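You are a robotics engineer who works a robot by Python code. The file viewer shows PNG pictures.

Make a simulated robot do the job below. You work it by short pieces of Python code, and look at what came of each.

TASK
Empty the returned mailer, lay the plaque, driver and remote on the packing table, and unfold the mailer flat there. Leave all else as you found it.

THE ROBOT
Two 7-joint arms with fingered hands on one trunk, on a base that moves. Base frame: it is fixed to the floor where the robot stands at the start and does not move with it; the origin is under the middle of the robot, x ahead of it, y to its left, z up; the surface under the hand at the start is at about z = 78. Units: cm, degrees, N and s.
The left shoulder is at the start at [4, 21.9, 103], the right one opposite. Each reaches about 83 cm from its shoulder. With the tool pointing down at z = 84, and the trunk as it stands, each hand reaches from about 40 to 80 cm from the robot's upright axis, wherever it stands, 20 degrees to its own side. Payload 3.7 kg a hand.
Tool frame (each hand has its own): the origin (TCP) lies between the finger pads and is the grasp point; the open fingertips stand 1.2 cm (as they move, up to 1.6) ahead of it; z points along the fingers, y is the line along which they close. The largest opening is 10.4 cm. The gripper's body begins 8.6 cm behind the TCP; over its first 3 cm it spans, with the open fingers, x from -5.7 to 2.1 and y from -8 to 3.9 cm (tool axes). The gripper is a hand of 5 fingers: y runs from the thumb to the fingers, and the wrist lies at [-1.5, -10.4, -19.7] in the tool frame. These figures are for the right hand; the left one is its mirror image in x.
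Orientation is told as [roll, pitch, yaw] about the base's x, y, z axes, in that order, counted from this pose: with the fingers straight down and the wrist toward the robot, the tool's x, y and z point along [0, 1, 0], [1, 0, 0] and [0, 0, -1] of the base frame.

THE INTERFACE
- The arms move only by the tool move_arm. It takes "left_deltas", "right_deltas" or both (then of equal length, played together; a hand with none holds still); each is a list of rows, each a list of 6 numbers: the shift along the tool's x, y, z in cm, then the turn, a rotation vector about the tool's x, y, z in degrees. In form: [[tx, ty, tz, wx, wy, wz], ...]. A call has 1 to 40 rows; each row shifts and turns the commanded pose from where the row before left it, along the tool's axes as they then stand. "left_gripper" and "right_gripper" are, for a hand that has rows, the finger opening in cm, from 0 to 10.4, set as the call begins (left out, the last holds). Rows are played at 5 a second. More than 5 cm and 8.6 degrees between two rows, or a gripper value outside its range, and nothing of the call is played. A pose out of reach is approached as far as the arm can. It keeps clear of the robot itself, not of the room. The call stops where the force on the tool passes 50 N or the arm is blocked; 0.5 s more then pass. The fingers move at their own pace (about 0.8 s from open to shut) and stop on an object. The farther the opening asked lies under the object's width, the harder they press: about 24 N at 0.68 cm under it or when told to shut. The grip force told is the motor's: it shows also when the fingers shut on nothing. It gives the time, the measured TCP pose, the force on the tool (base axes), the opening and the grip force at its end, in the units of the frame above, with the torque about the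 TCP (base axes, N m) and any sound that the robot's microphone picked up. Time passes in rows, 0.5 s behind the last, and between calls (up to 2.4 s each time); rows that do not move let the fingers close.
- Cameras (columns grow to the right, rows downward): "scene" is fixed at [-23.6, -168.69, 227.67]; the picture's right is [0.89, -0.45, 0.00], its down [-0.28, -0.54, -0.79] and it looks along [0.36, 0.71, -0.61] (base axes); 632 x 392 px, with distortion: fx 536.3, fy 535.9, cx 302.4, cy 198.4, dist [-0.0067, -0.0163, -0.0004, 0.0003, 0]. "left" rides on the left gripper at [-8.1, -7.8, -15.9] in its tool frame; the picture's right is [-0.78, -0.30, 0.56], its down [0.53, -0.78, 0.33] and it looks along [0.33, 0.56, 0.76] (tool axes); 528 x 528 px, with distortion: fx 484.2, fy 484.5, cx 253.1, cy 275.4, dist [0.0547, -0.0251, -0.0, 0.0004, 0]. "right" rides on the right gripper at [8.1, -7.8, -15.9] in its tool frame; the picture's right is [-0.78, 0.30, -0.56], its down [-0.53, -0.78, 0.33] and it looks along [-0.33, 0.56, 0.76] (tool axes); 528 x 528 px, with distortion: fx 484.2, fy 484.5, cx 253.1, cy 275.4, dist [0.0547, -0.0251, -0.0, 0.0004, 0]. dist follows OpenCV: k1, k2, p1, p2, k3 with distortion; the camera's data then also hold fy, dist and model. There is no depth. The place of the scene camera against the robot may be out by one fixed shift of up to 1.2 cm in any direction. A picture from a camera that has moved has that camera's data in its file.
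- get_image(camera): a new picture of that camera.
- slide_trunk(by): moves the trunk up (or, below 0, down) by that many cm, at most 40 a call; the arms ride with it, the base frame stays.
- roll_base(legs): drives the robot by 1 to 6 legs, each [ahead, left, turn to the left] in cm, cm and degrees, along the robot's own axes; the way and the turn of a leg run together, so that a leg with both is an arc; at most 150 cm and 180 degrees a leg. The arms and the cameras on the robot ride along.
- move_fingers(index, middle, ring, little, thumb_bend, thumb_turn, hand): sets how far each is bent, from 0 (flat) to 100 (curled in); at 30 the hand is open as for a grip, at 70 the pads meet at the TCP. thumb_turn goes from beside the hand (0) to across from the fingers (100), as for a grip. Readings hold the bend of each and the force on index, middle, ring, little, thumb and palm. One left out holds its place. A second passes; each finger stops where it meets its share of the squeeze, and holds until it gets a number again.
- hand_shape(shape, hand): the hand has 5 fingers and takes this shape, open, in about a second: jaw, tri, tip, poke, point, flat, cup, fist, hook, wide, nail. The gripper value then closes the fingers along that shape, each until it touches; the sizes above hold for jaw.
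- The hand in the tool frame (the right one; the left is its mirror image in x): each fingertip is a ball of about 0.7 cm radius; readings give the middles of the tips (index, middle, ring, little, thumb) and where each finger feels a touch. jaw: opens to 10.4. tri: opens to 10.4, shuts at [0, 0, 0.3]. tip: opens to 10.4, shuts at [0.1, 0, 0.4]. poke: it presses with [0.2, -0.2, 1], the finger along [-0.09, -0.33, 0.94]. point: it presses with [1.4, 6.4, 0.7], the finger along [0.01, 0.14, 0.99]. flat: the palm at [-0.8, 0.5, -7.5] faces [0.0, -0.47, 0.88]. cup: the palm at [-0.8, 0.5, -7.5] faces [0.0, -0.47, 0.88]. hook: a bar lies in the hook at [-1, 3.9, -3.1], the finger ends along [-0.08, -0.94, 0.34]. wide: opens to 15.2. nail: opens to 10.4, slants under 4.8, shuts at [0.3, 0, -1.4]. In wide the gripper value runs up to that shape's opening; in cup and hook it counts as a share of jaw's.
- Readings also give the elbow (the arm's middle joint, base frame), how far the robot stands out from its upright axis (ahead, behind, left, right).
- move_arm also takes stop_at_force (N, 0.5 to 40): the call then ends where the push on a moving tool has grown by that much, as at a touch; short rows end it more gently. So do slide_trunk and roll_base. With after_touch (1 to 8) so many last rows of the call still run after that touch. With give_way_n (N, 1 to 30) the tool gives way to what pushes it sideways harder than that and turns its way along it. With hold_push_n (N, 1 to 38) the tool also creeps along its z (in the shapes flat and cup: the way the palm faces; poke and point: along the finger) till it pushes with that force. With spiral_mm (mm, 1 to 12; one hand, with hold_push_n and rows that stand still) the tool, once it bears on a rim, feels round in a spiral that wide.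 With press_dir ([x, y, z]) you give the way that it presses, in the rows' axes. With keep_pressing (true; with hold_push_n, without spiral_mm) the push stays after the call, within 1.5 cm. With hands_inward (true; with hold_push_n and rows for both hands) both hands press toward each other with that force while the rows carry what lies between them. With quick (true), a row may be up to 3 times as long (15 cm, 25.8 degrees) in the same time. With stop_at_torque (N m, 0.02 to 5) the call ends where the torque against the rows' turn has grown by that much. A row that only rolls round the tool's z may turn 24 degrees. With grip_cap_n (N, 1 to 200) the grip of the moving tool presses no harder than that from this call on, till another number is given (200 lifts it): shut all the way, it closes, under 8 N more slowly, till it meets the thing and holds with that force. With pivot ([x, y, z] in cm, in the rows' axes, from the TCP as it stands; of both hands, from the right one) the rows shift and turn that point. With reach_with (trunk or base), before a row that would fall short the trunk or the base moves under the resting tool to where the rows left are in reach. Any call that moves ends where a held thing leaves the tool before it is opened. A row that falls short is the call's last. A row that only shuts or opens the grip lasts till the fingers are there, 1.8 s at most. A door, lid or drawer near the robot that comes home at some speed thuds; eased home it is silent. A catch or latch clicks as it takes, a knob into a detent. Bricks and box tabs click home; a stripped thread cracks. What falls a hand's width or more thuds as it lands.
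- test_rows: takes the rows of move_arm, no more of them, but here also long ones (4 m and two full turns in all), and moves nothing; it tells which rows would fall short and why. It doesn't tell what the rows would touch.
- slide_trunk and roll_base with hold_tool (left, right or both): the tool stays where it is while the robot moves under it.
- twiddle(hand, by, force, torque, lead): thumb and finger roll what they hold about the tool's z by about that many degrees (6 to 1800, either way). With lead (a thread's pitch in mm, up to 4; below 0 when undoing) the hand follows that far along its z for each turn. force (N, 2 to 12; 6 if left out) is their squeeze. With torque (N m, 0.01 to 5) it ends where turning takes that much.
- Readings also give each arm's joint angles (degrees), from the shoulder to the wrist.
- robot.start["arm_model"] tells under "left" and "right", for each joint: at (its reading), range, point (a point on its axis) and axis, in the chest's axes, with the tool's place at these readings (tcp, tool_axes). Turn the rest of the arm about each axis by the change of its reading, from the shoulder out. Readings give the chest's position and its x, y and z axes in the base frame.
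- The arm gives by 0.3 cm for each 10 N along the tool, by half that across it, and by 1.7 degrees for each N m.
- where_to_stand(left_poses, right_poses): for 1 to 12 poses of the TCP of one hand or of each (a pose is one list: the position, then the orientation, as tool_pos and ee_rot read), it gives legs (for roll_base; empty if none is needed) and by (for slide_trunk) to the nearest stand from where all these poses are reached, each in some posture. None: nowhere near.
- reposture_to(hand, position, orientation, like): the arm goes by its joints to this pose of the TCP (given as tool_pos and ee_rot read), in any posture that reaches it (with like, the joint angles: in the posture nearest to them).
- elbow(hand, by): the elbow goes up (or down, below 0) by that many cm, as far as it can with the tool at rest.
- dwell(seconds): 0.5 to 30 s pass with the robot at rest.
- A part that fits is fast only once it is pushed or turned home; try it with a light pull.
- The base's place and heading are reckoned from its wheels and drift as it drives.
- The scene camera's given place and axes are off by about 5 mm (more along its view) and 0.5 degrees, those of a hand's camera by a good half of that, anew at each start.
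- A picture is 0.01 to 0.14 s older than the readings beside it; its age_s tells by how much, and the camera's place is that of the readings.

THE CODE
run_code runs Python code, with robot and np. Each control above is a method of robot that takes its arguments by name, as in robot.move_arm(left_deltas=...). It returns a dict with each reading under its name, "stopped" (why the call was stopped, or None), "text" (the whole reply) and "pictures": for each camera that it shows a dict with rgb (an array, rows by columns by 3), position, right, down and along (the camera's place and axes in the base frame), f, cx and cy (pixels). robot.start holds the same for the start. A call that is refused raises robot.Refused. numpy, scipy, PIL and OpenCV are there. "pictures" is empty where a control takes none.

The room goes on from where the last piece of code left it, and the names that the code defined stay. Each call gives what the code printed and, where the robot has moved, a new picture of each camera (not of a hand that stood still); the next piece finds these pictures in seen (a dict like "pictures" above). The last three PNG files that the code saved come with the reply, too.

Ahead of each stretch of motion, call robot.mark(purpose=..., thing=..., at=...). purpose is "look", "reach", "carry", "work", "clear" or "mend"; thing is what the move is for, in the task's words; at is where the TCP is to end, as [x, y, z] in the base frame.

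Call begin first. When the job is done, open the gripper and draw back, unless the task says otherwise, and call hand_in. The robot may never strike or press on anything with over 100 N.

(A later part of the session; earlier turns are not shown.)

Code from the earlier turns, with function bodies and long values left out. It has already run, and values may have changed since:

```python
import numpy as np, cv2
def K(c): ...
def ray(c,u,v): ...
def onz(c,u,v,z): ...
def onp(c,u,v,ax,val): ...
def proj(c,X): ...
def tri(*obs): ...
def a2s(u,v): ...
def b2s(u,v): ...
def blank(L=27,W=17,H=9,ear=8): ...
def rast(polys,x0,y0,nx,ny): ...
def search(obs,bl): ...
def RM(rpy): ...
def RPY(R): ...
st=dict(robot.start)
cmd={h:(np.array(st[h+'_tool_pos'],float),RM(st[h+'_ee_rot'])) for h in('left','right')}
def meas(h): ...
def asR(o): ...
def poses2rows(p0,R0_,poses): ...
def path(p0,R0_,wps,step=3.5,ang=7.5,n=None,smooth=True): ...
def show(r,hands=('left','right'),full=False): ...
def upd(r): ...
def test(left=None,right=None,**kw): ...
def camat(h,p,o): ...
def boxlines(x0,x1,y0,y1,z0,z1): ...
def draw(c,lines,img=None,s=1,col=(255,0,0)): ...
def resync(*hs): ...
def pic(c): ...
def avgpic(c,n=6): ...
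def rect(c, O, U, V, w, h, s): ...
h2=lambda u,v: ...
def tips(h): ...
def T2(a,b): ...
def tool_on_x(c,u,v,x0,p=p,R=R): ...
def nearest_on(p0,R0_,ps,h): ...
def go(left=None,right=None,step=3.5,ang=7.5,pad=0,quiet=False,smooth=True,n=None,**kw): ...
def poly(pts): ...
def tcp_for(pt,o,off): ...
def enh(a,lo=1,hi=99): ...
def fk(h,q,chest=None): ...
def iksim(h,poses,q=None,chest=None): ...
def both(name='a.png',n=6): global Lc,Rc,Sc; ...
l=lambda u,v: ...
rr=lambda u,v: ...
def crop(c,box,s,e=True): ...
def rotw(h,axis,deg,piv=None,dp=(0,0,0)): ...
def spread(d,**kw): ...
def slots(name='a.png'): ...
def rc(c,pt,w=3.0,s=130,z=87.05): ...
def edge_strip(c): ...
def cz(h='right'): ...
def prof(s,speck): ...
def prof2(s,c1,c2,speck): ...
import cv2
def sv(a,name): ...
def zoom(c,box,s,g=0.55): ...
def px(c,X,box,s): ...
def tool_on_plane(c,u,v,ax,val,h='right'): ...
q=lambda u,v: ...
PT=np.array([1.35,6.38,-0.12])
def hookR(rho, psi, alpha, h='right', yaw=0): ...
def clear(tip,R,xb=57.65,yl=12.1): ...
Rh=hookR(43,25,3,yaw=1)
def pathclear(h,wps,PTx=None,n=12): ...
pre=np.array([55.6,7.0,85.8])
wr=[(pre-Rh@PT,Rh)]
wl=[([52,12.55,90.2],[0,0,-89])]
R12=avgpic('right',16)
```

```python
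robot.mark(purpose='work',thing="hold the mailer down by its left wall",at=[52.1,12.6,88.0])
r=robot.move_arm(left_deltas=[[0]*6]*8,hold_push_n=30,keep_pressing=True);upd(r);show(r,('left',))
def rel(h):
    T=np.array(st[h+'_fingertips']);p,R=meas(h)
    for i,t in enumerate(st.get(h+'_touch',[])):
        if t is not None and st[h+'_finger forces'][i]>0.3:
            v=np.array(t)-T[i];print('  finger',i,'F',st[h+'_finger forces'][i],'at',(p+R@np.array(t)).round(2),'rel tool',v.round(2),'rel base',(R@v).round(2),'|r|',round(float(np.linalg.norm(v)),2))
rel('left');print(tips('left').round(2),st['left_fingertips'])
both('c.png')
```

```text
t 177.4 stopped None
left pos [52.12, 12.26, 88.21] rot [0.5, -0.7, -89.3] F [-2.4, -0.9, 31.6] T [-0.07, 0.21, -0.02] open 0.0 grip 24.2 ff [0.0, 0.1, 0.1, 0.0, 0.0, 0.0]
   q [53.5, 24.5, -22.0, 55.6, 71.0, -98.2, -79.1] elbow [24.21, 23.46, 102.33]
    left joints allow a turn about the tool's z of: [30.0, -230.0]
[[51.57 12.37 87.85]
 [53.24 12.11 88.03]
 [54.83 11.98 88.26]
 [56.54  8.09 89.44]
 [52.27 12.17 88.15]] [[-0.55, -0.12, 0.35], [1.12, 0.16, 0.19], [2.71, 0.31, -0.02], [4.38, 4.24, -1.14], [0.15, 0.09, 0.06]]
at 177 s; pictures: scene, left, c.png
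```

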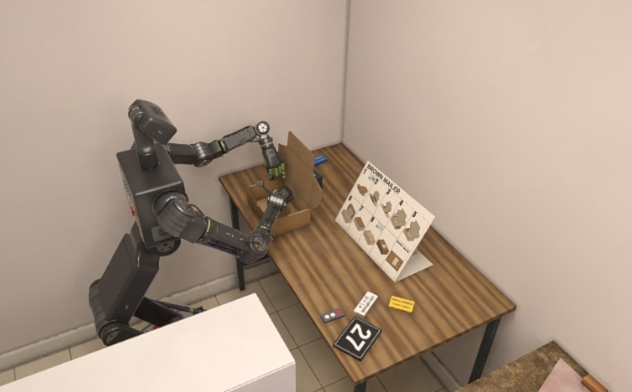

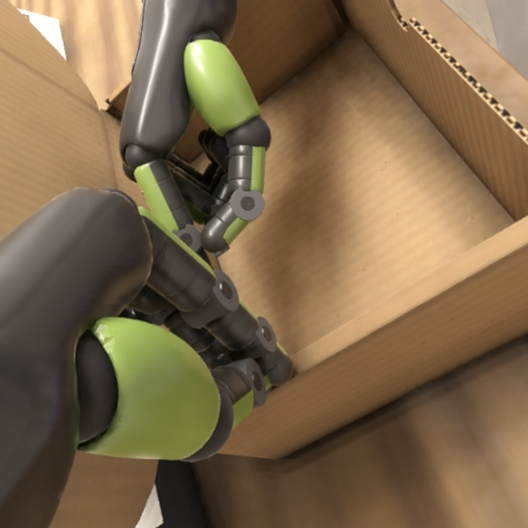

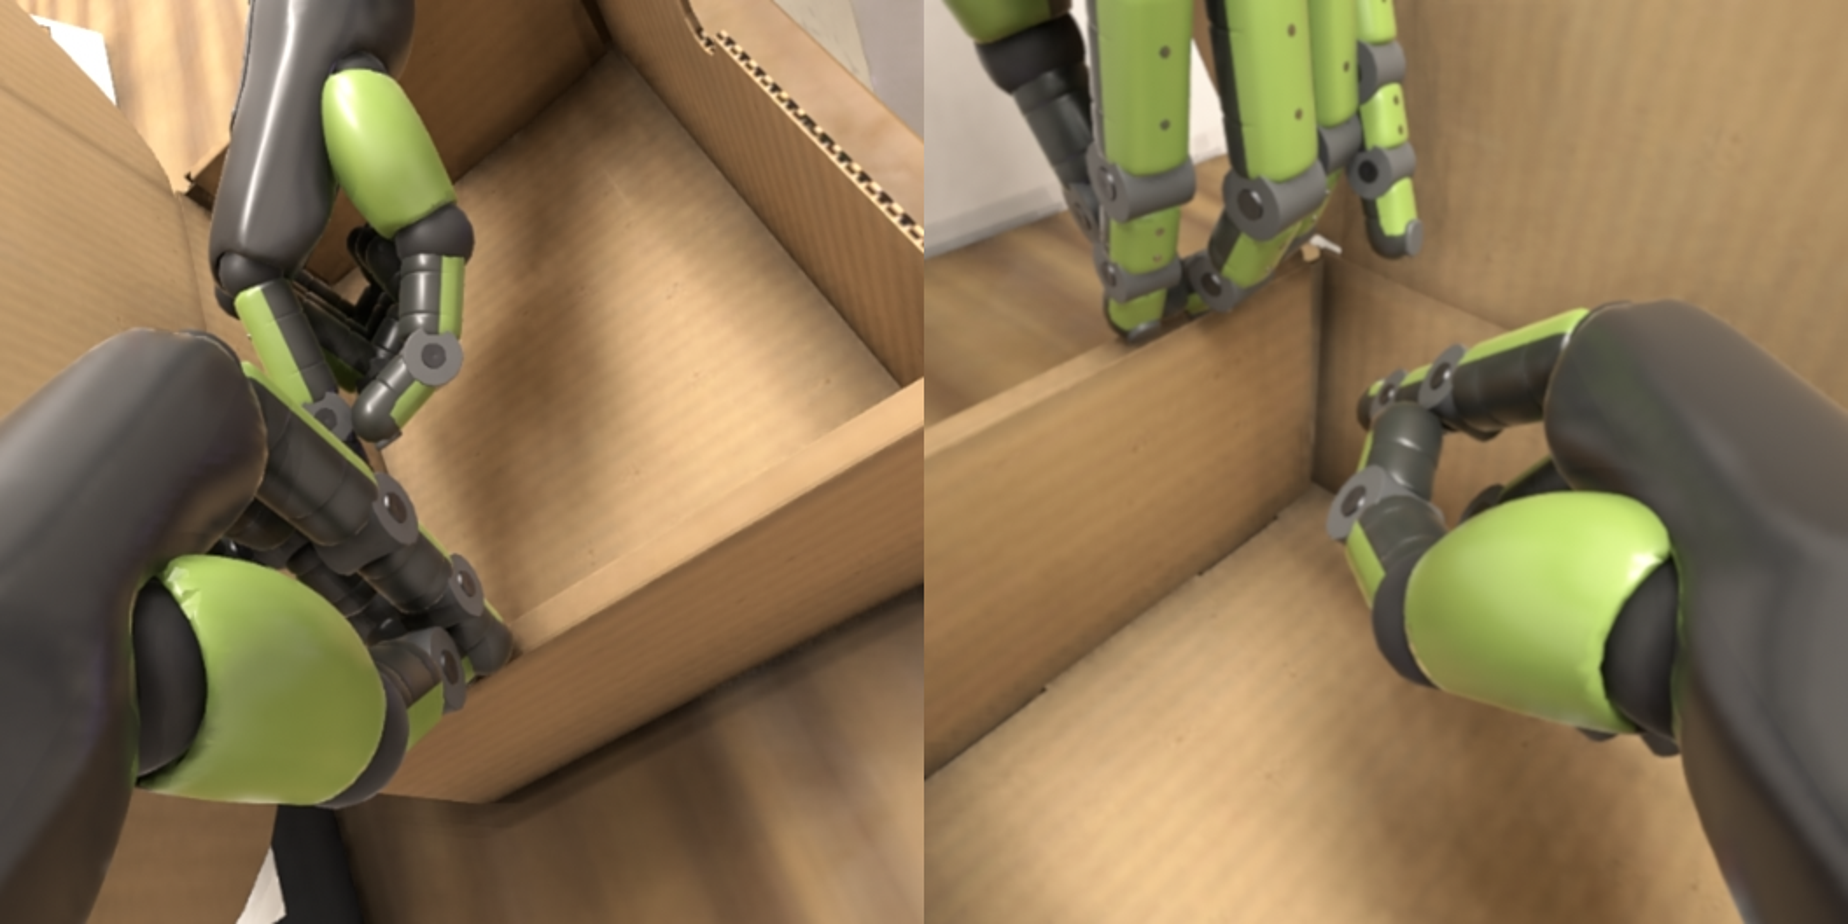

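```python
Rp=avgpic('right',24)
box=(0,270,240,460)
sv(np.vstack([zoom(R12,box,6,0.9),zoom(Rp,box,6,0.9)])[:, :],'a.png')
def wallview(c,y=12.3): 
    return np.asarray(rect(c,np.array([40,y,88.5]),np.array([1,0,0]),np.array([0,0,-1]),20,12,60))
A=wallview(R12);B=wallview(Rp)
print(A.shape)
d=np.asarray(Rp['rgb'],float).mean(2)-np.asarray(R12['rgb'],float).mean(2)
d=d-cv2.GaussianBlur(d,(0,0),6)
sv(cv2.resize(np.clip(128+d*8,0,255).astype(np.uint8)[100:480,0:300],None,fx=3,fy=3),'b.png')
```

```text
(720, 1200, 3)
at 177 s; pictures: b.png
```

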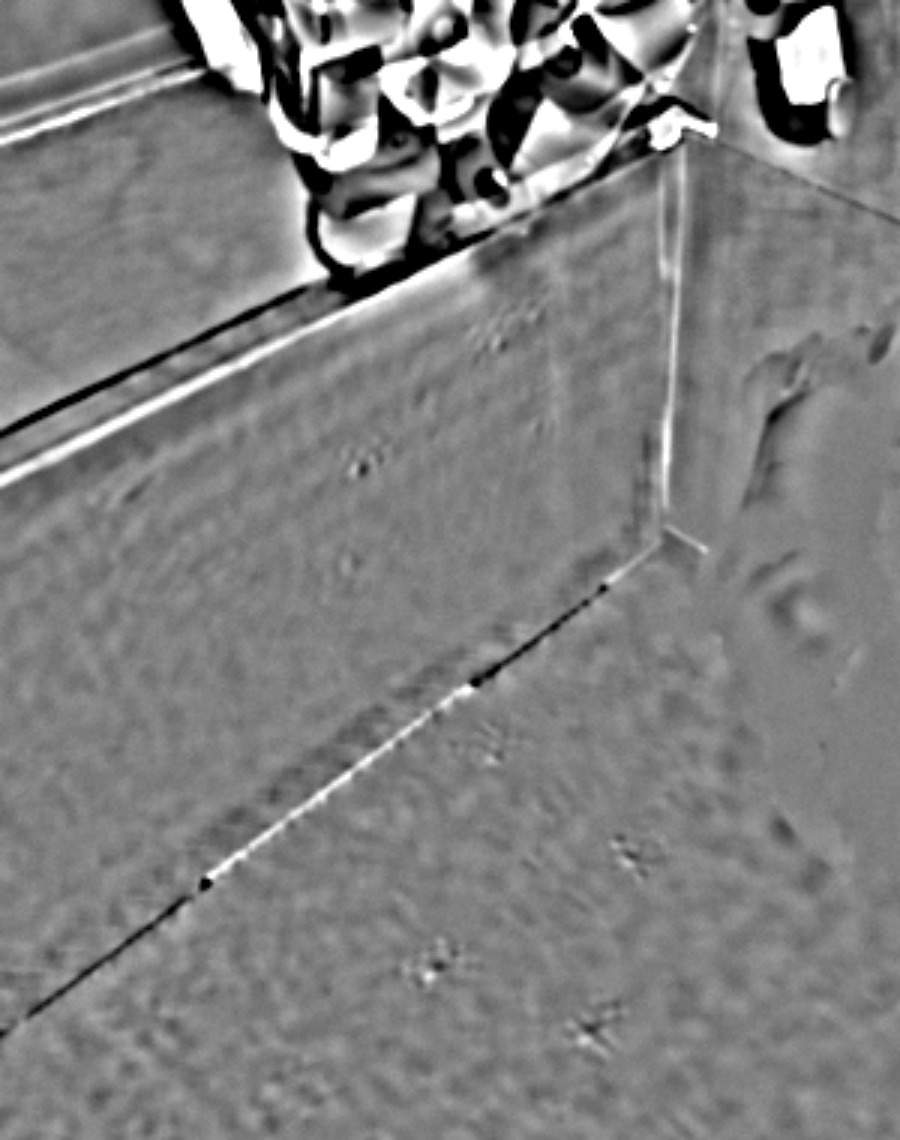

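```python
PT=np.array(st['right_fingertips'][0]);print(PT)
def tipto(X,R=None,h='right'):
    R=cmd[h][1] if R is None else R
    return (np.array(X,float)-R@(PT*([1,1,1] if h=='right' else [-1,1,1])),R)
robot.mark(purpose='reach',thing="end edge of the mailer's left inner wall",at=[float(v) for v in tipto([57.3,11.3,82.2])[0].round(1)])
r=go(right=[tipto([56.6,10.5,82.4],Rh)+(2.0,),tipto([57.9,10.6,82.2],Rh)+(0.3,)],stop_at_force=2.5,smooth=False)
rel('right');print(tips('right').round(2)[0],st['right_fingertips'][0], st['left_force'])
```

```text
[1.36 5.9  0.34]
t 180.7 stopped stopped in row 7 (right hand): the force on the tool changed by as much as was asked; the commanded pose now lies on the row's line, as far along as the tool got
right pos [52.5, 7.16, 80.27] rot [37.5, -12.7, 23.1] F [-5.4, -1.9, -1.4] T [0.04, -0.11, 0.04] open 9.6 grip 0.0 ff [4.9, 0.0, 0.0, 0.1, 0.0, 0.0]
   q [51.1, -1.6, -69.0, 49.2, 71.7, -20.4, 15.0] elbow [24.91, -29.99, 99.0]
    right_touch: [[1.0, 6.64, -1.69], -, -, -, -] | right joints allow a turn about the tool's z of: [0.0, 0.0] | stopped in row 7 (right hand): the force on the tool changed by as much as was asked; the commanded pose now lies on the row's line, as far along as the tool got
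  finger 0 F 4.9 at [58.16  9.32 83.63] rel tool [-0.37  0.76 -1.64] rel base [ 0.97 -0.99  1.22] |r| 1.85
[57.19 10.31 82.41] [1.37, 5.88, -0.05] [-1.6, 0.1, 28.6]
at 181 s; pictures: scene, right
```

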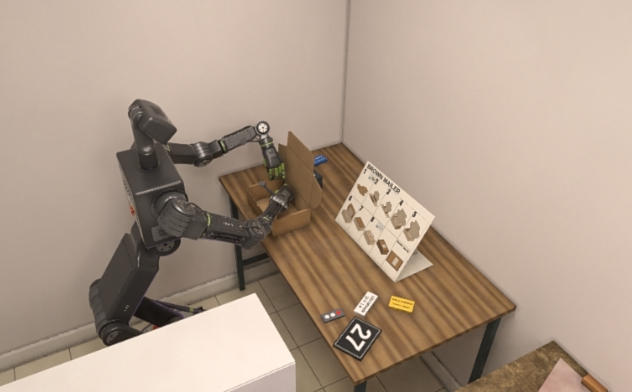

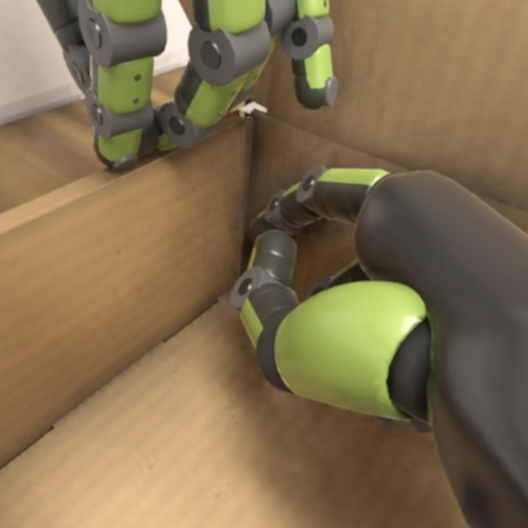

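```python
p0,R0_=cmd['right'];print(p0.round(2),meas('right')[0])
r=go(right=[(p0+[-0.2,1.7,-0.3],R0_)],n=7,stop_at_force=4)
rel('right');print(tips('right').round(2)[0],st['right_fingertips'][0], st['left_force'],st['right_bend'])
Rp2=avgpic('right',12);sv(zoom(Rp2,(170,80,400,330),5,0.8),'a.png')
```

```text
[52.54  7.14 80.48] [52.5   7.16 80.27]
t 181.9 stopped stopped in row 3 (right hand): the force on the tool changed by as much as was asked; the commanded pose now lies on the row's line, as far along as the tool got
right pos [52.49, 7.58, 80.23] rot [37.3, -13.4, 23.8] F [-4.4, -1.7, 0.5] T [-0.01, -0.17, 0.1] open 9.6 grip 0.1 ff [4.7, 0.1, 0.1, 0.0, 0.0, 0.0]
   q [51.8, -1.8, -71.1, 48.7, 73.8, -19.0, 14.2] elbow [25.0, -29.95, 98.98]
    right_touch: [[1.15, 6.95, -0.32], -, -, -, -] | right joints allow a turn about the tool's z of: [0.0, 0.0] | stopped in row 3 (right hand): the force on the tool changed by as much as was asked; the commanded pose now lies on the row's line, as far along as the tool got
  finger 0 F 4.7 at [58.18 10.88 82.77] rel tool [-0.29  0.74 -0.31] rel base [ 0.81 -0.1   0.24] |r| 0.85
[57.37 10.98 82.53] [1.44, 6.21, -0.01] [-0.3, -0.9, 28.6] [30.0, 100.0, 100.0, 100.0, 99.0, 87.0]
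at 182 s; pictures: scene, right, a.png
```

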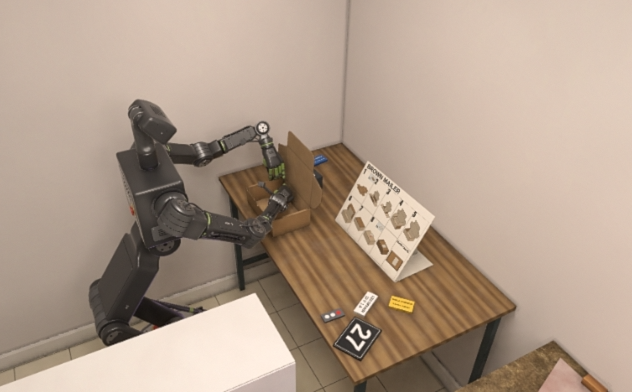

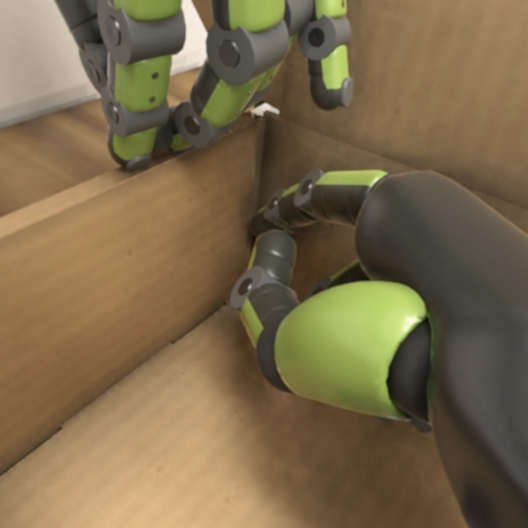

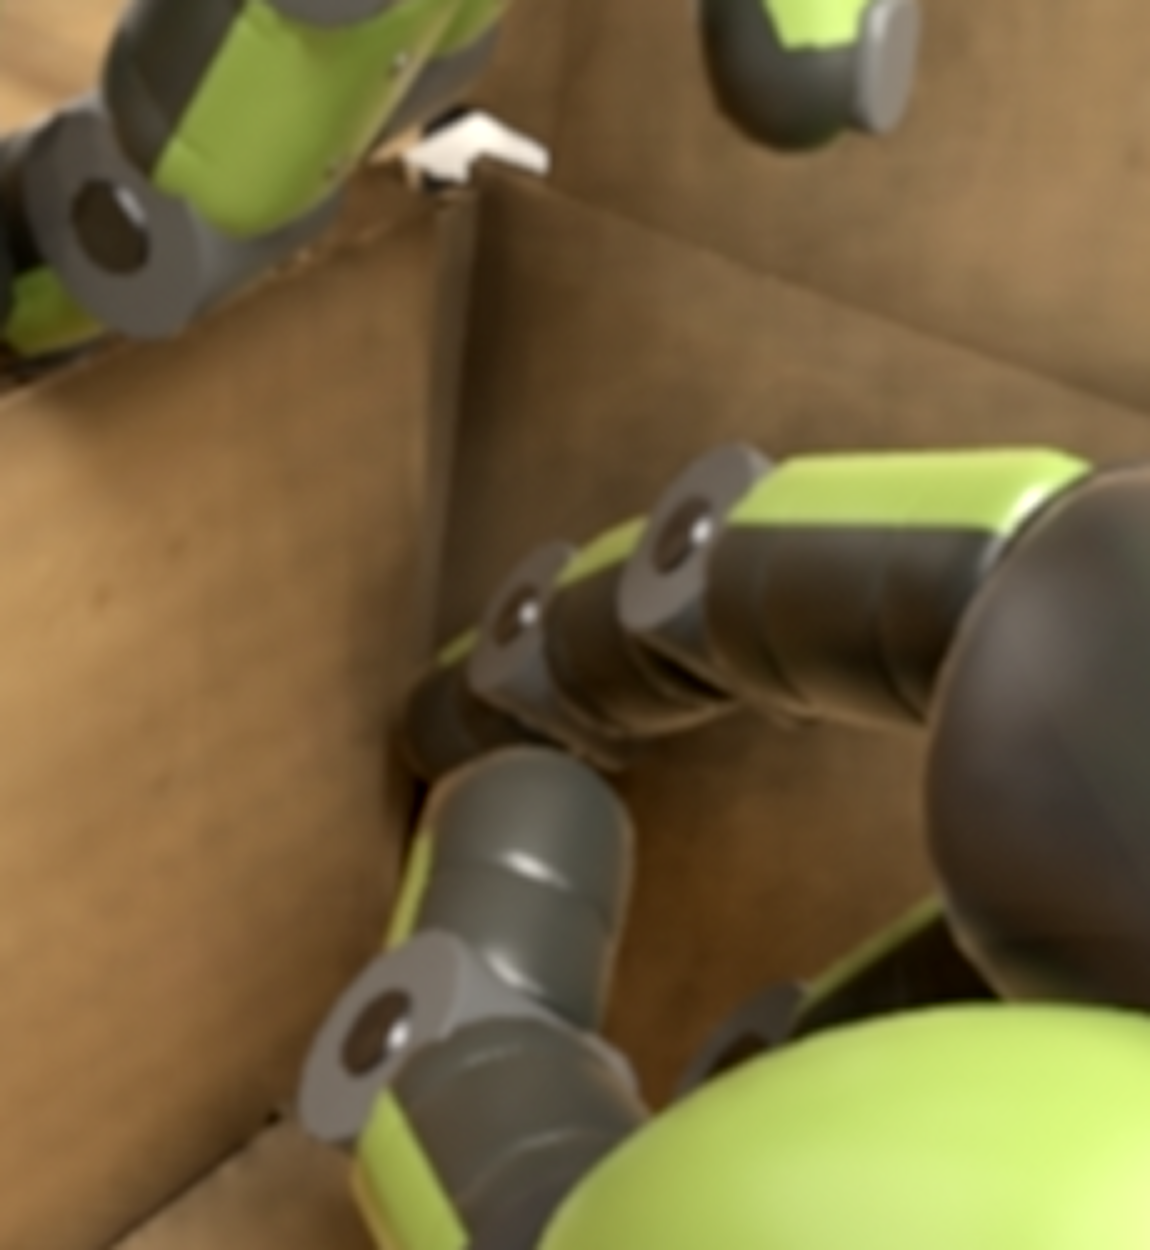

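```python
p0,R0_=cmd['right'];print(p0.round(2),RPY(R0_))
r=go(right=[(p0+[-0.15,0.65,0],R0_)],n=3,pad=2)
rel('right');print(tips('right').round(2)[0],st['right_fingertips'][0], st['left_force'],st['right_bend'],st['right_mean force'])
Rp2=avgpic('right',12);sv(zoom(Rp2,(170,80,400,330),5,0.8),'a.png')
```

```text
[52.49  7.6  80.4 ] [ 37.5  -12.56  23.24]
t 183.1 stopped None
right pos [52.4, 7.94, 80.37] rot [37.3, -13.0, 23.2] F [-6.3, -3.1, -1.0] T [0.05, -0.14, 0.0] open 9.6 grip 0.0 ff [6.9, 0.0, 0.1, 0.1, 0.1, 0.0]
   q [54.1, -1.9, -76.1, 48.4, 74.2, -16.9, 19.3] elbow [25.69, -29.82, 100.43]
    right_touch: [[1.0, 6.73, -0.26], -, -, -, -] | right joints allow a turn about the tool's z of: [0.0, 0.0]
  finger 0 F 6.9 at [58.01 11.04 82.68] rel tool [-0.27  0.68 -0.16] rel base [ 0.74 -0.02  0.12] |r| 0.75
[57.27 11.06 82.56] [1.27, 6.05, -0.1] [-0.4, -0.8, 29.6] [30.0, 100.0, 100.0, 100.0, 99.0, 87.0] [-5.63, -3.0, 1.05]
at 183 s; pictures: scene, right, a.png
```

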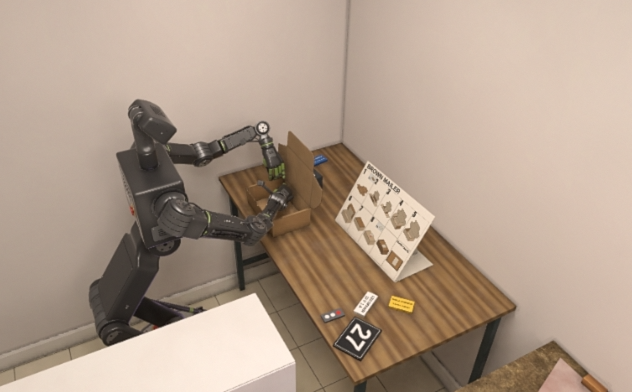

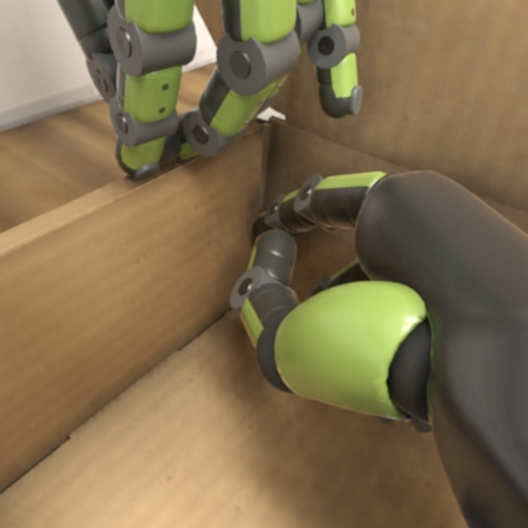

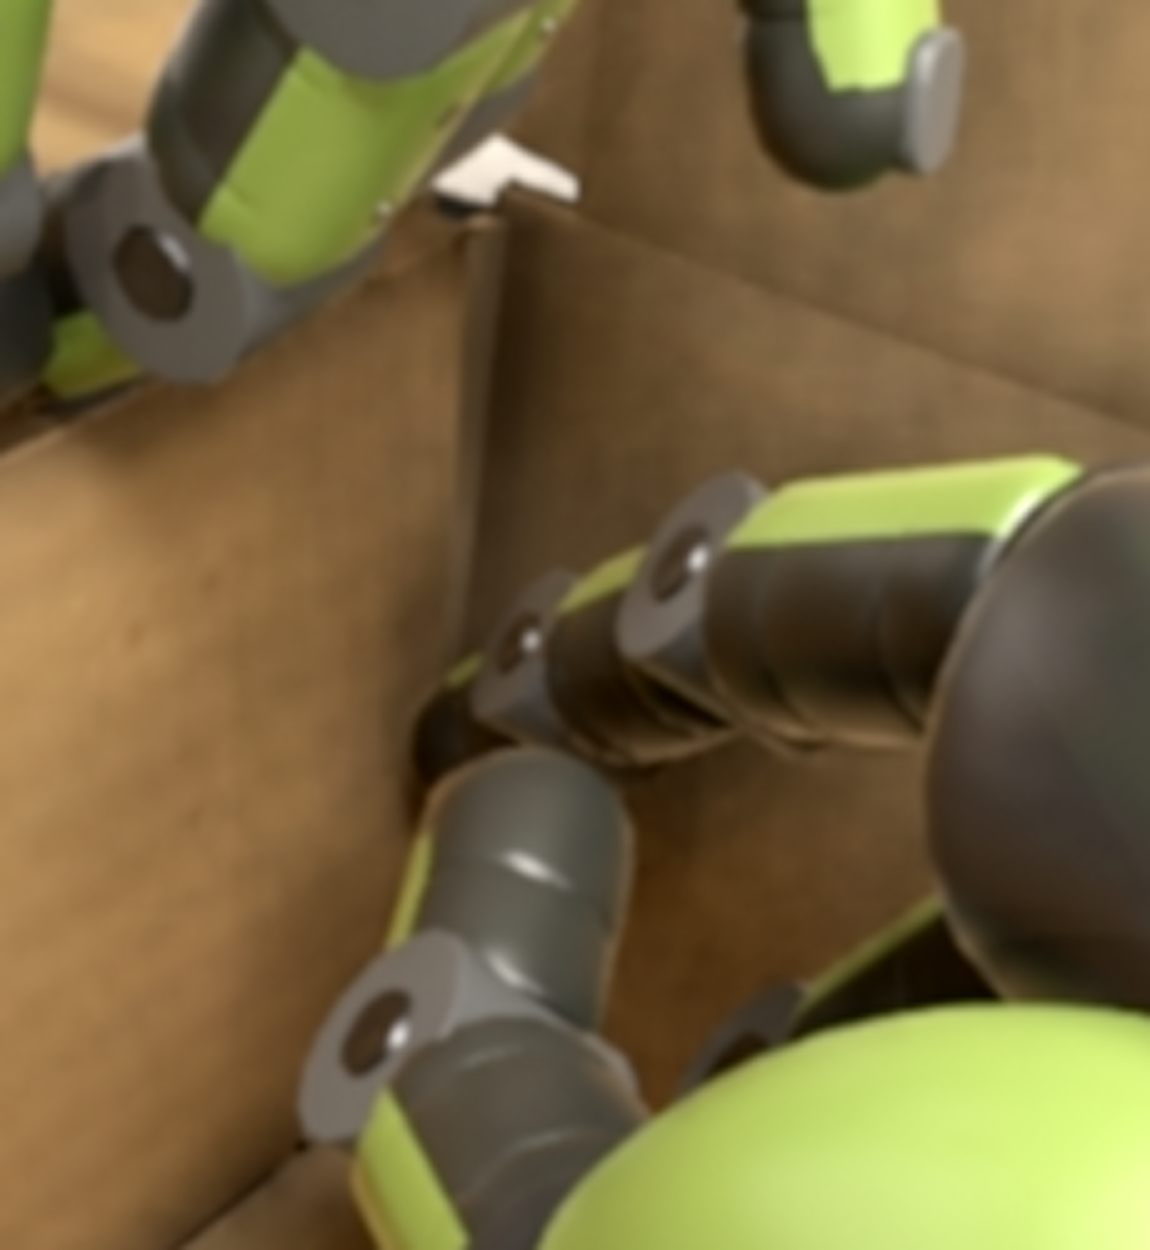

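```python
p0,R0_=cmd['right'];print(p0.round(2),RPY(R0_))
r=go(right=[(p0+[-0.38,0.45,0],R0_)],n=3,pad=2)
rel('right');print(tips('right').round(2)[0],st['right_fingertips'][0], st['left_force'],st['right_bend'],st['right_mean force'])
Rp2=avgpic('right',12);sv(zoom(Rp2,(170,80,400,330),5,0.8),'a.png')
```

```text
[52.34  8.25 80.4 ] [ 37.5  -12.56  23.24]
t 184.6 stopped None
right pos [52.24, 8.04, 80.39] rot [37.6, -13.0, 22.6] F [-5.2, -9.2, 1.0] T [0.21, -0.19, -0.3] open 9.6 grip 0.1 ff [12.1, 0.0, 0.0, 0.1, 0.0, 0.1]
   q [55.7, -1.7, -80.7, 48.6, 72.8, -14.5, 25.6] elbow [26.17, -29.77, 100.95]
    right_touch: [[1.43, 6.68, -0.03], -, -, -, -] | right joints allow a turn about the tool's z of: [0.0, 0.0]
  finger 0 F 12.1 at [57.63 11.49 82.77] rel tool [ 0.15  0.48 -0.06] rel base [0.37 0.24 0.24] |r| 0.51
[57.26 11.25 82.52] [1.28, 6.2, 0.03] [-0.3, 2.3, 28.9] [30.0, 100.0, 100.0, 100.0, 99.0, 87.0] [-4.83, -8.09, 0.75]
at 185 s; pictures: scene, a.png
```

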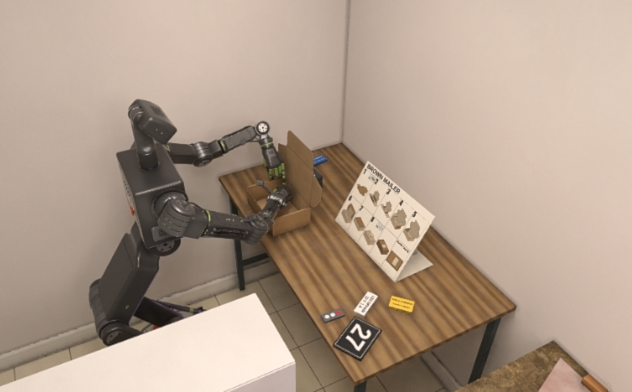

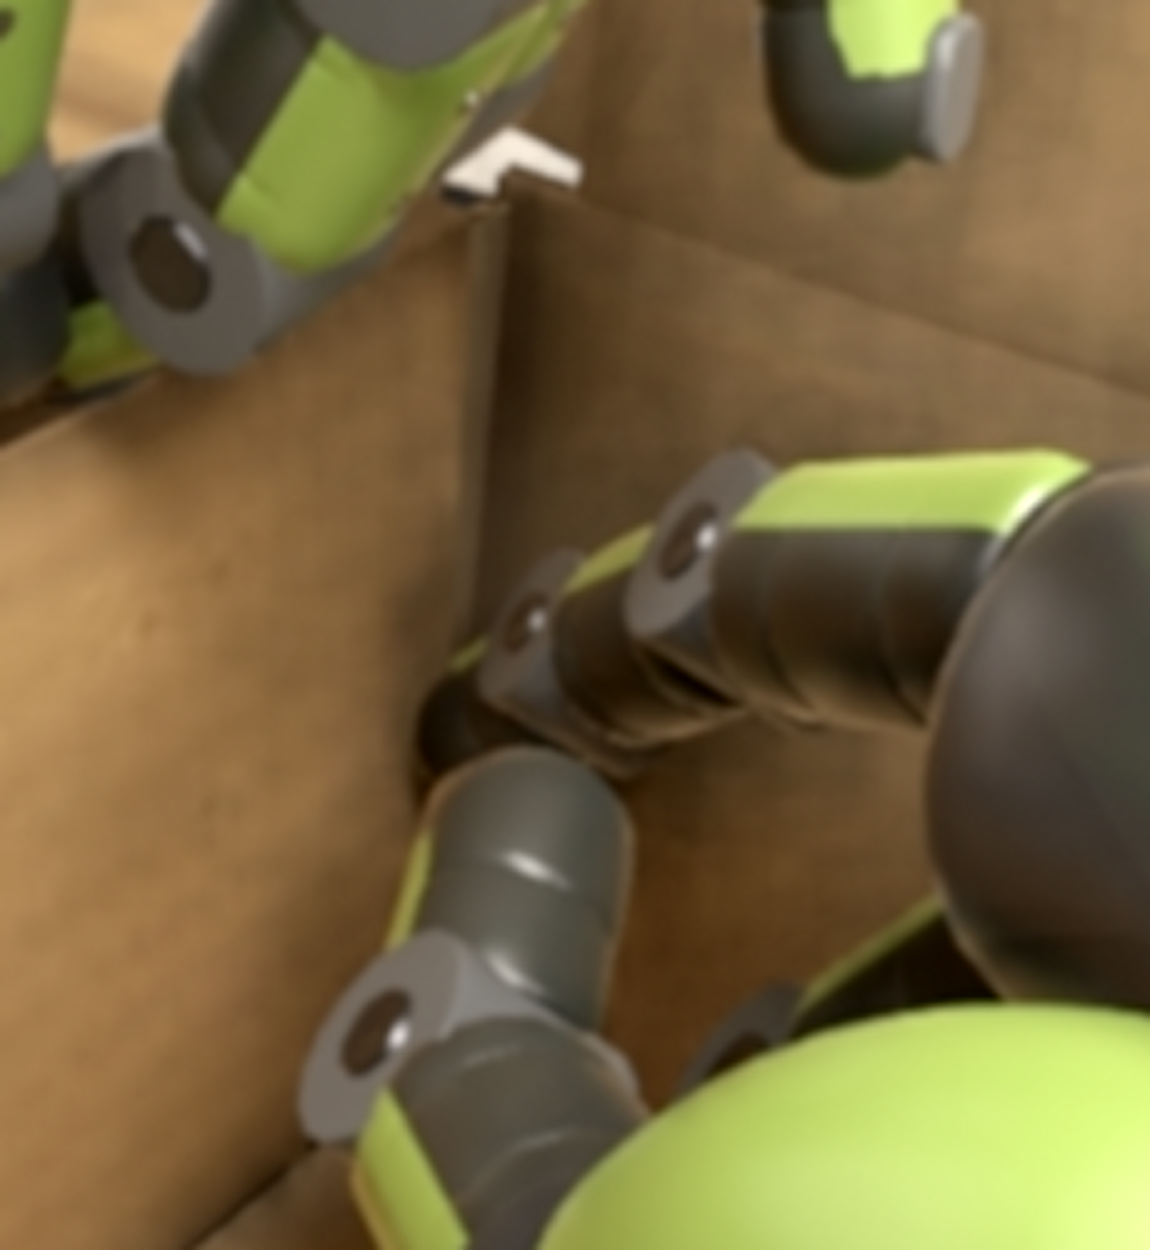

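```python
robot.mark(purpose='work',thing="hook the mailer's left inner wall",at=[51.0,8.4,80.4])
p0,R0_=cmd['right'];print(p0.round(2),RPY(R0_))
r=go(right=[(p0+[-1.1,-0.25,0],R0_)],n=4,pad=2)
rel('right');print(tips('right').round(2)[0],st['right_fingertips'][0], st['left_force'],st['right_bend'],st['right_mean force'])
Rp2=avgpic('right',12);sv(zoom(Rp2,(170,80,400,330),5,0.8),'a.png')
```

```text
[51.96  8.7  80.4 ] [ 37.5  -12.56  23.24]
t 186.3 stopped None
right pos [51.24, 7.97, 80.14] rot [37.3, -12.1, 22.3] F [4.9, -2.2, -2.9] T [0.0, 0.32, -0.32] open 0.0 grip 0.0 ff [7.0, 0.0, 0.0, 0.0, 0.0, 0.0]
   q [54.4, -0.2, -79.3, 52.7, 63.4, -16.4, 33.8] elbow [25.87, -30.95, 100.27]
    right_touch: [[1.94, 7.47, -0.15], -, -, -, -] | right joints allow a turn about the tool's z of: [70.0, 0.0]
  finger 0 F 7.0 at [57.2  11.98 82.97] rel tool [0.56 0.52 0.17] rel base [0.22 0.68 0.31] |r| 0.78
[56.97 11.3  82.66] [1.38, 6.95, -0.32] [-4.8, -0.5, 31.4] [23.0, 100.0, 100.0, 100.0, 99.0, 87.0] [3.02, -3.27, -2.73]
at 186 s; pictures: scene, right, a.png
```

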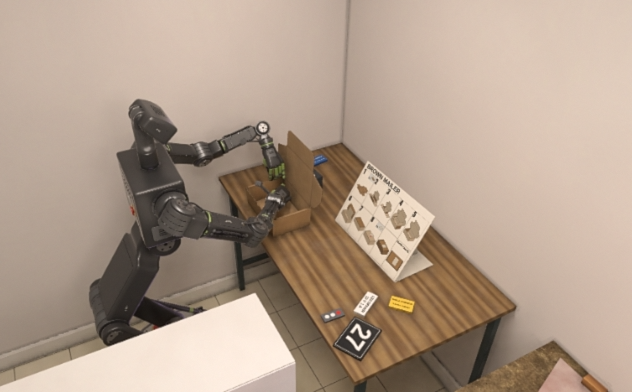

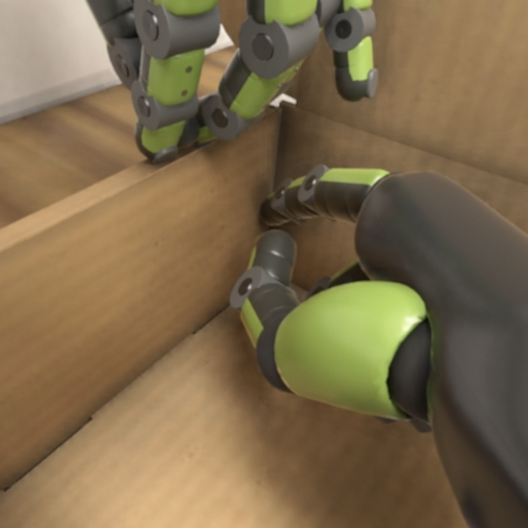

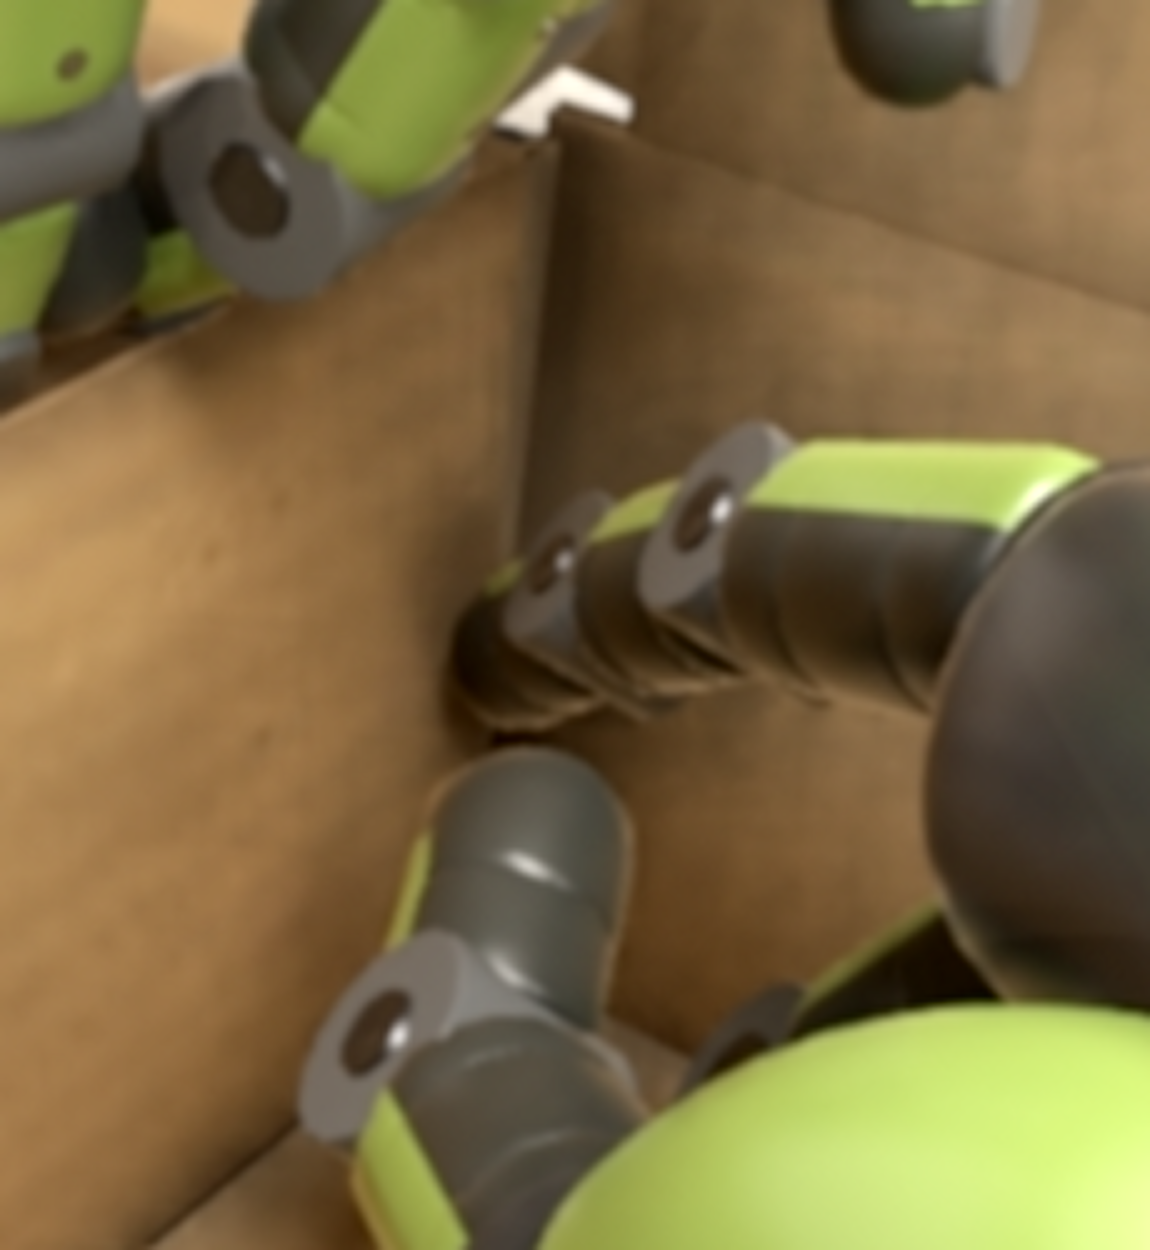

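```python
def hookstep(h,g,dp=(0,0,0),n=2,pad=3,**kw):
    p0,R0_=cmd[h];sx=1 if h=='right' else -1
    piv=p0+R0_@np.array([1.3*sx,4.6,-6])
    w=rotw(h,R0_[:,0],g,piv,dp) if g else (p0+np.array(dp,float),R0_)
    r=go(**{h:[w]},n=n,pad=pad,quiet=True,**kw)
    o='left' if h=='right' else 'right'
    print('t',r['t'],r['stopped'],'F',r[h+'_force'],'mean',r.get(h+'_mean force'),'T',r[h+'_ft_torque'],'other',r[o+'_force'],'tip',tips(h)[0].round(2),r[h+'_fingertips'][0],'q',r[h+'_joint angles'])
    rel(h)
    snd=[l for l in r['text'].split('\n') if 'sound' in l.lower() or 'click' in l.lower() or 'heard' in l.lower()]
    if snd: print('  SOUND',snd)
    return r
r=hookstep('right',4,(-0.1,0,0))
Rp2=avgpic('right',12);sv(zoom(Rp2,(170,80,400,330),5,0.8),'a.png')
```

```text
t 187.8 None F [12.1, -0.1, -0.6] mean [11.62, -0.53, -1.7] T [-0.06, 0.37, -0.6] other [-6.0, -1.2, 31.9] tip [57.19 11.22 82.81] [1.41, 6.92, -0.34] q [57.9, 0.0, -83.1, 51.9, 74.3, -18.2, 28.5]
  finger 0 F 14.9 at [57.36 12.02 82.76] rel tool [0.45 0.47 0.5 ] rel base [ 0.17  0.8  -0.05] |r| 0.82
at 188 s; pictures: scene, right, a.png
```

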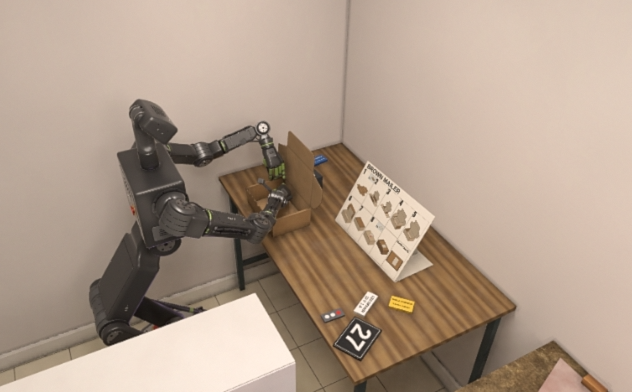

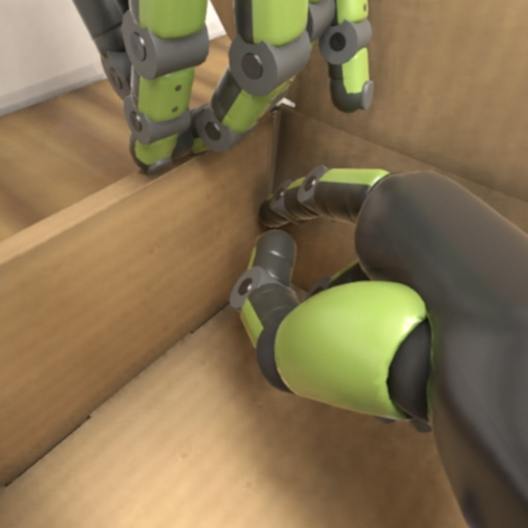

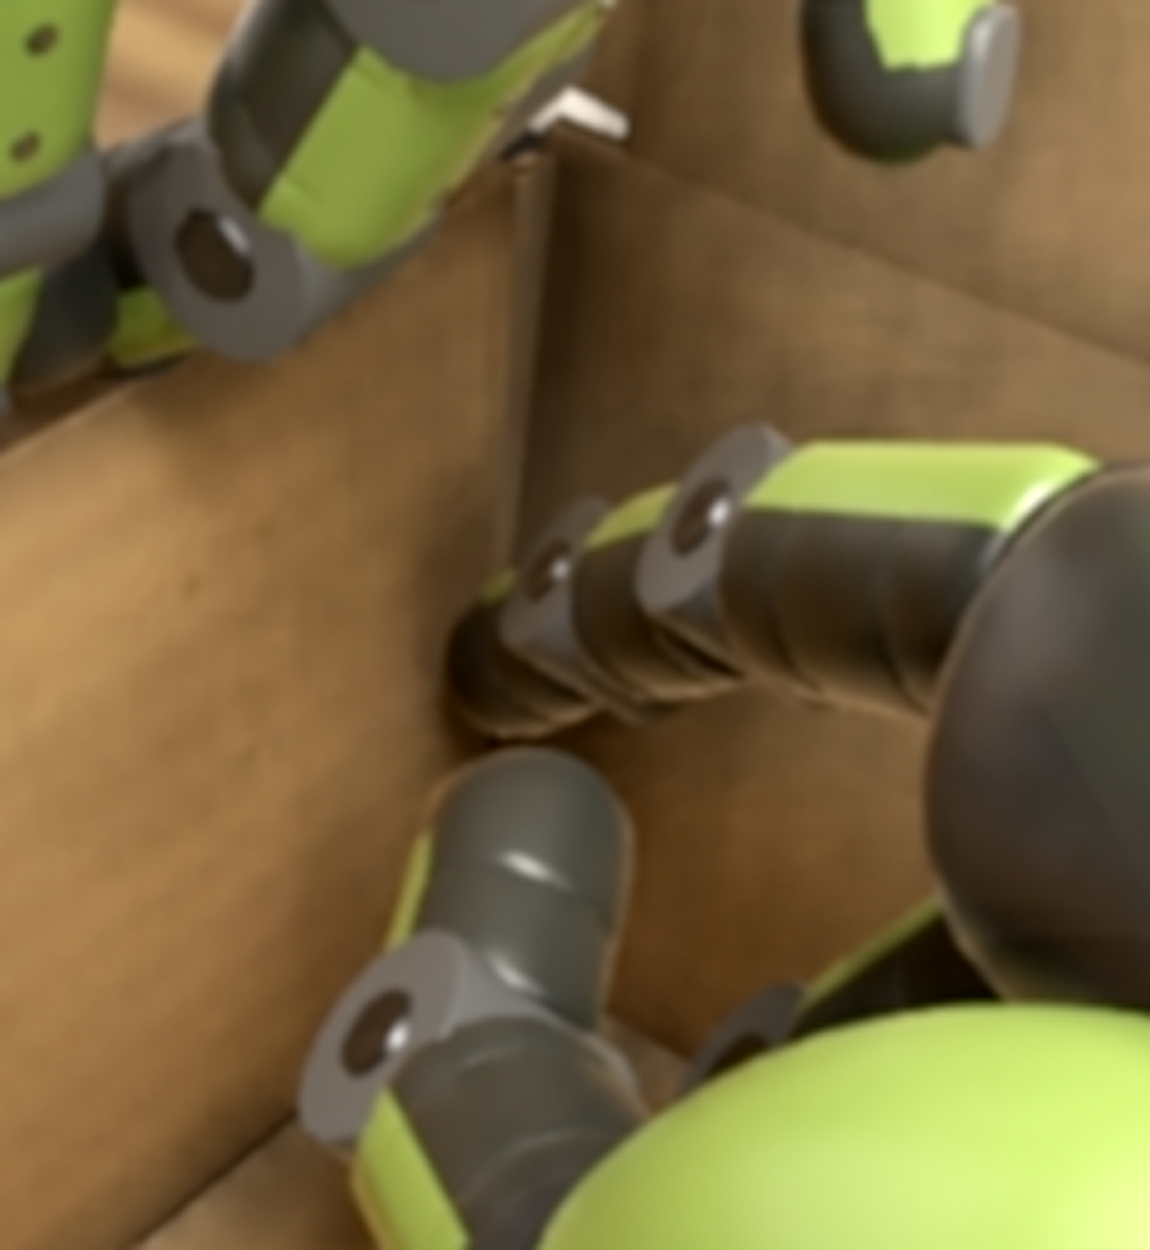

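```python
r=hookstep('right',4,(-0.3,0.05,-0.05),n=3,pad=2)
Rp3=avgpic('right',12);sv(zoom(Rp3,(0,80,400,500),3,0.8),'a.png')
```

```text
t 189.3 None F [20.7, 3.9, -0.9] mean [20.97, 2.95, -1.67] T [-0.1, 0.45, -0.79] other [-10.1, -2.8, 30.9] tip [56.91 11.02 82.69] [1.41, 6.92, -0.34] q [59.4, 0.0, -82.7, 51.4, 80.3, -22.7, 23.8]
  finger 0 F 22.6 at [57.18 11.93 82.56] rel tool [0.44 0.62 0.57] rel base [ 0.27  0.9  -0.12] |r| 0.95
at 189 s; pictures: scene, right, a.png
```

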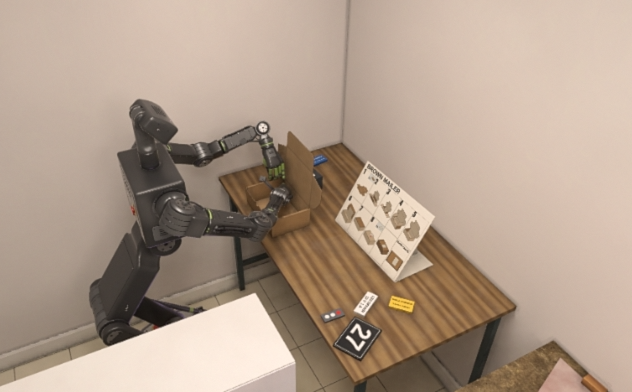

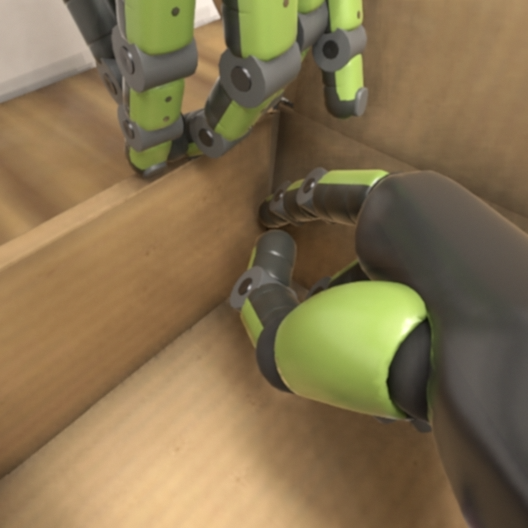

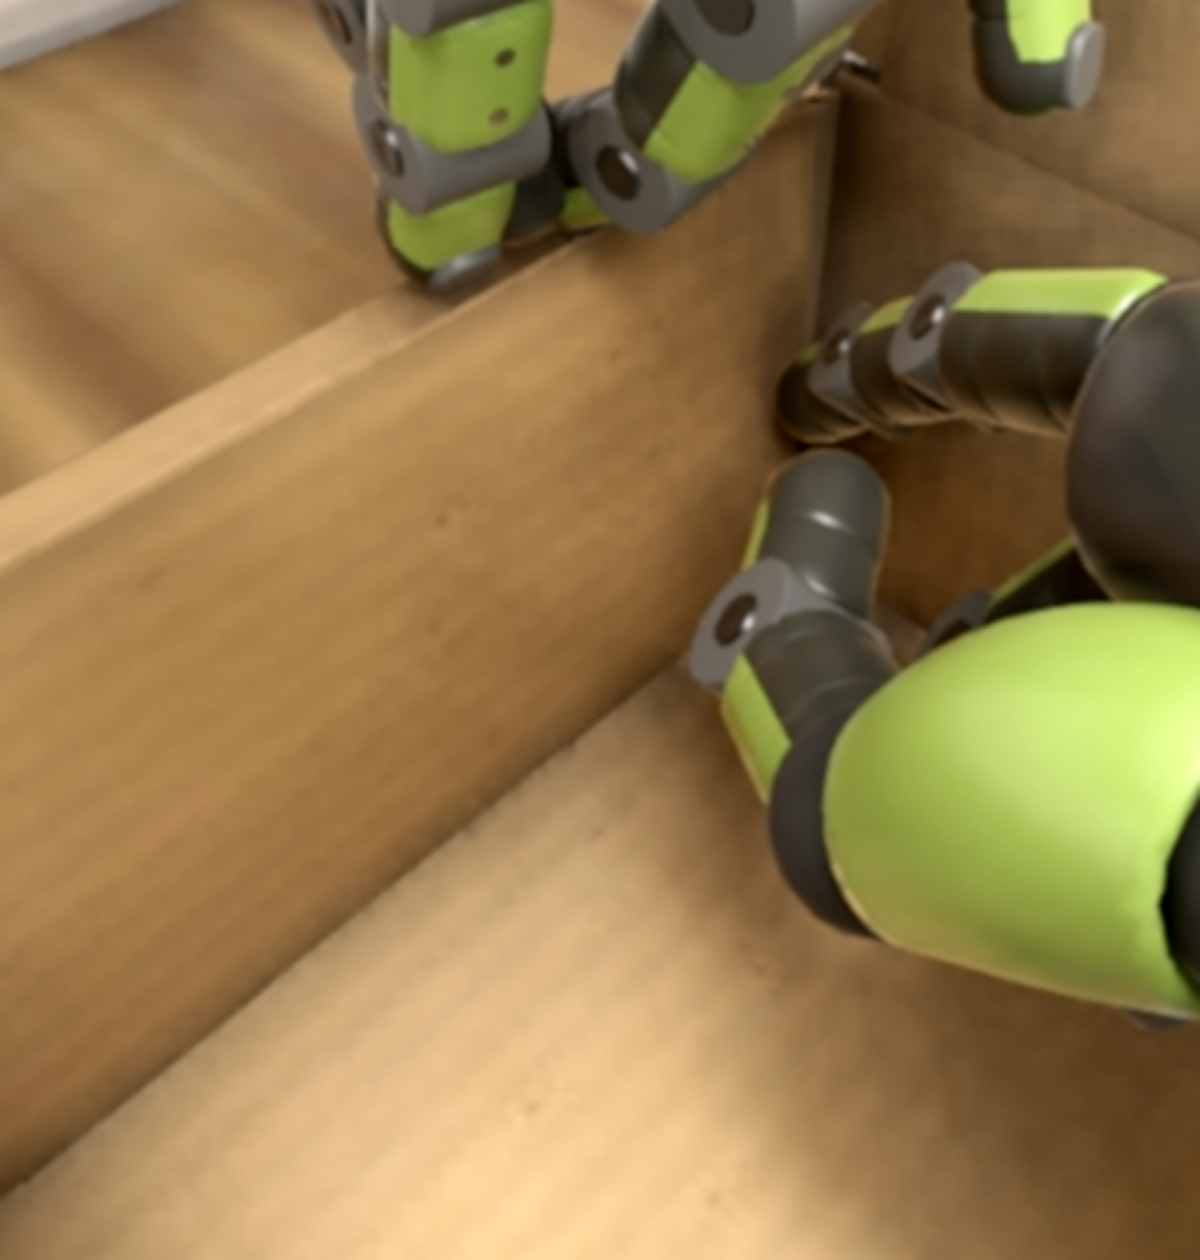

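```python
r=hookstep('right',0,(-0.15,-0.32,-0.03),n=2,pad=2)
Rp4=avgpic('right',12);sv(zoom(Rp4,(0,80,400,500),3,0.8),'a.png')
```

```text
t 190.6 None F [-1.8, -2.7, 0.0] mean [-0.36, -1.41, -0.3] T [0.0, 0.0, -0.07] other [-5.5, -0.4, 29.0] tip [54.68 10.94 81.93] [1.2, 6.1, 0.14] q [58.5, 1.0, -82.7, 53.4, 80.9, -22.9, 21.6]
  finger 0 F 2.8 at [54.95 11.76 81.93] rel tool [0.44 0.62 0.42] rel base [ 0.27  0.83 -0.  ] |r| 0.87
at 191 s; pictures: scene, right, a.png
```

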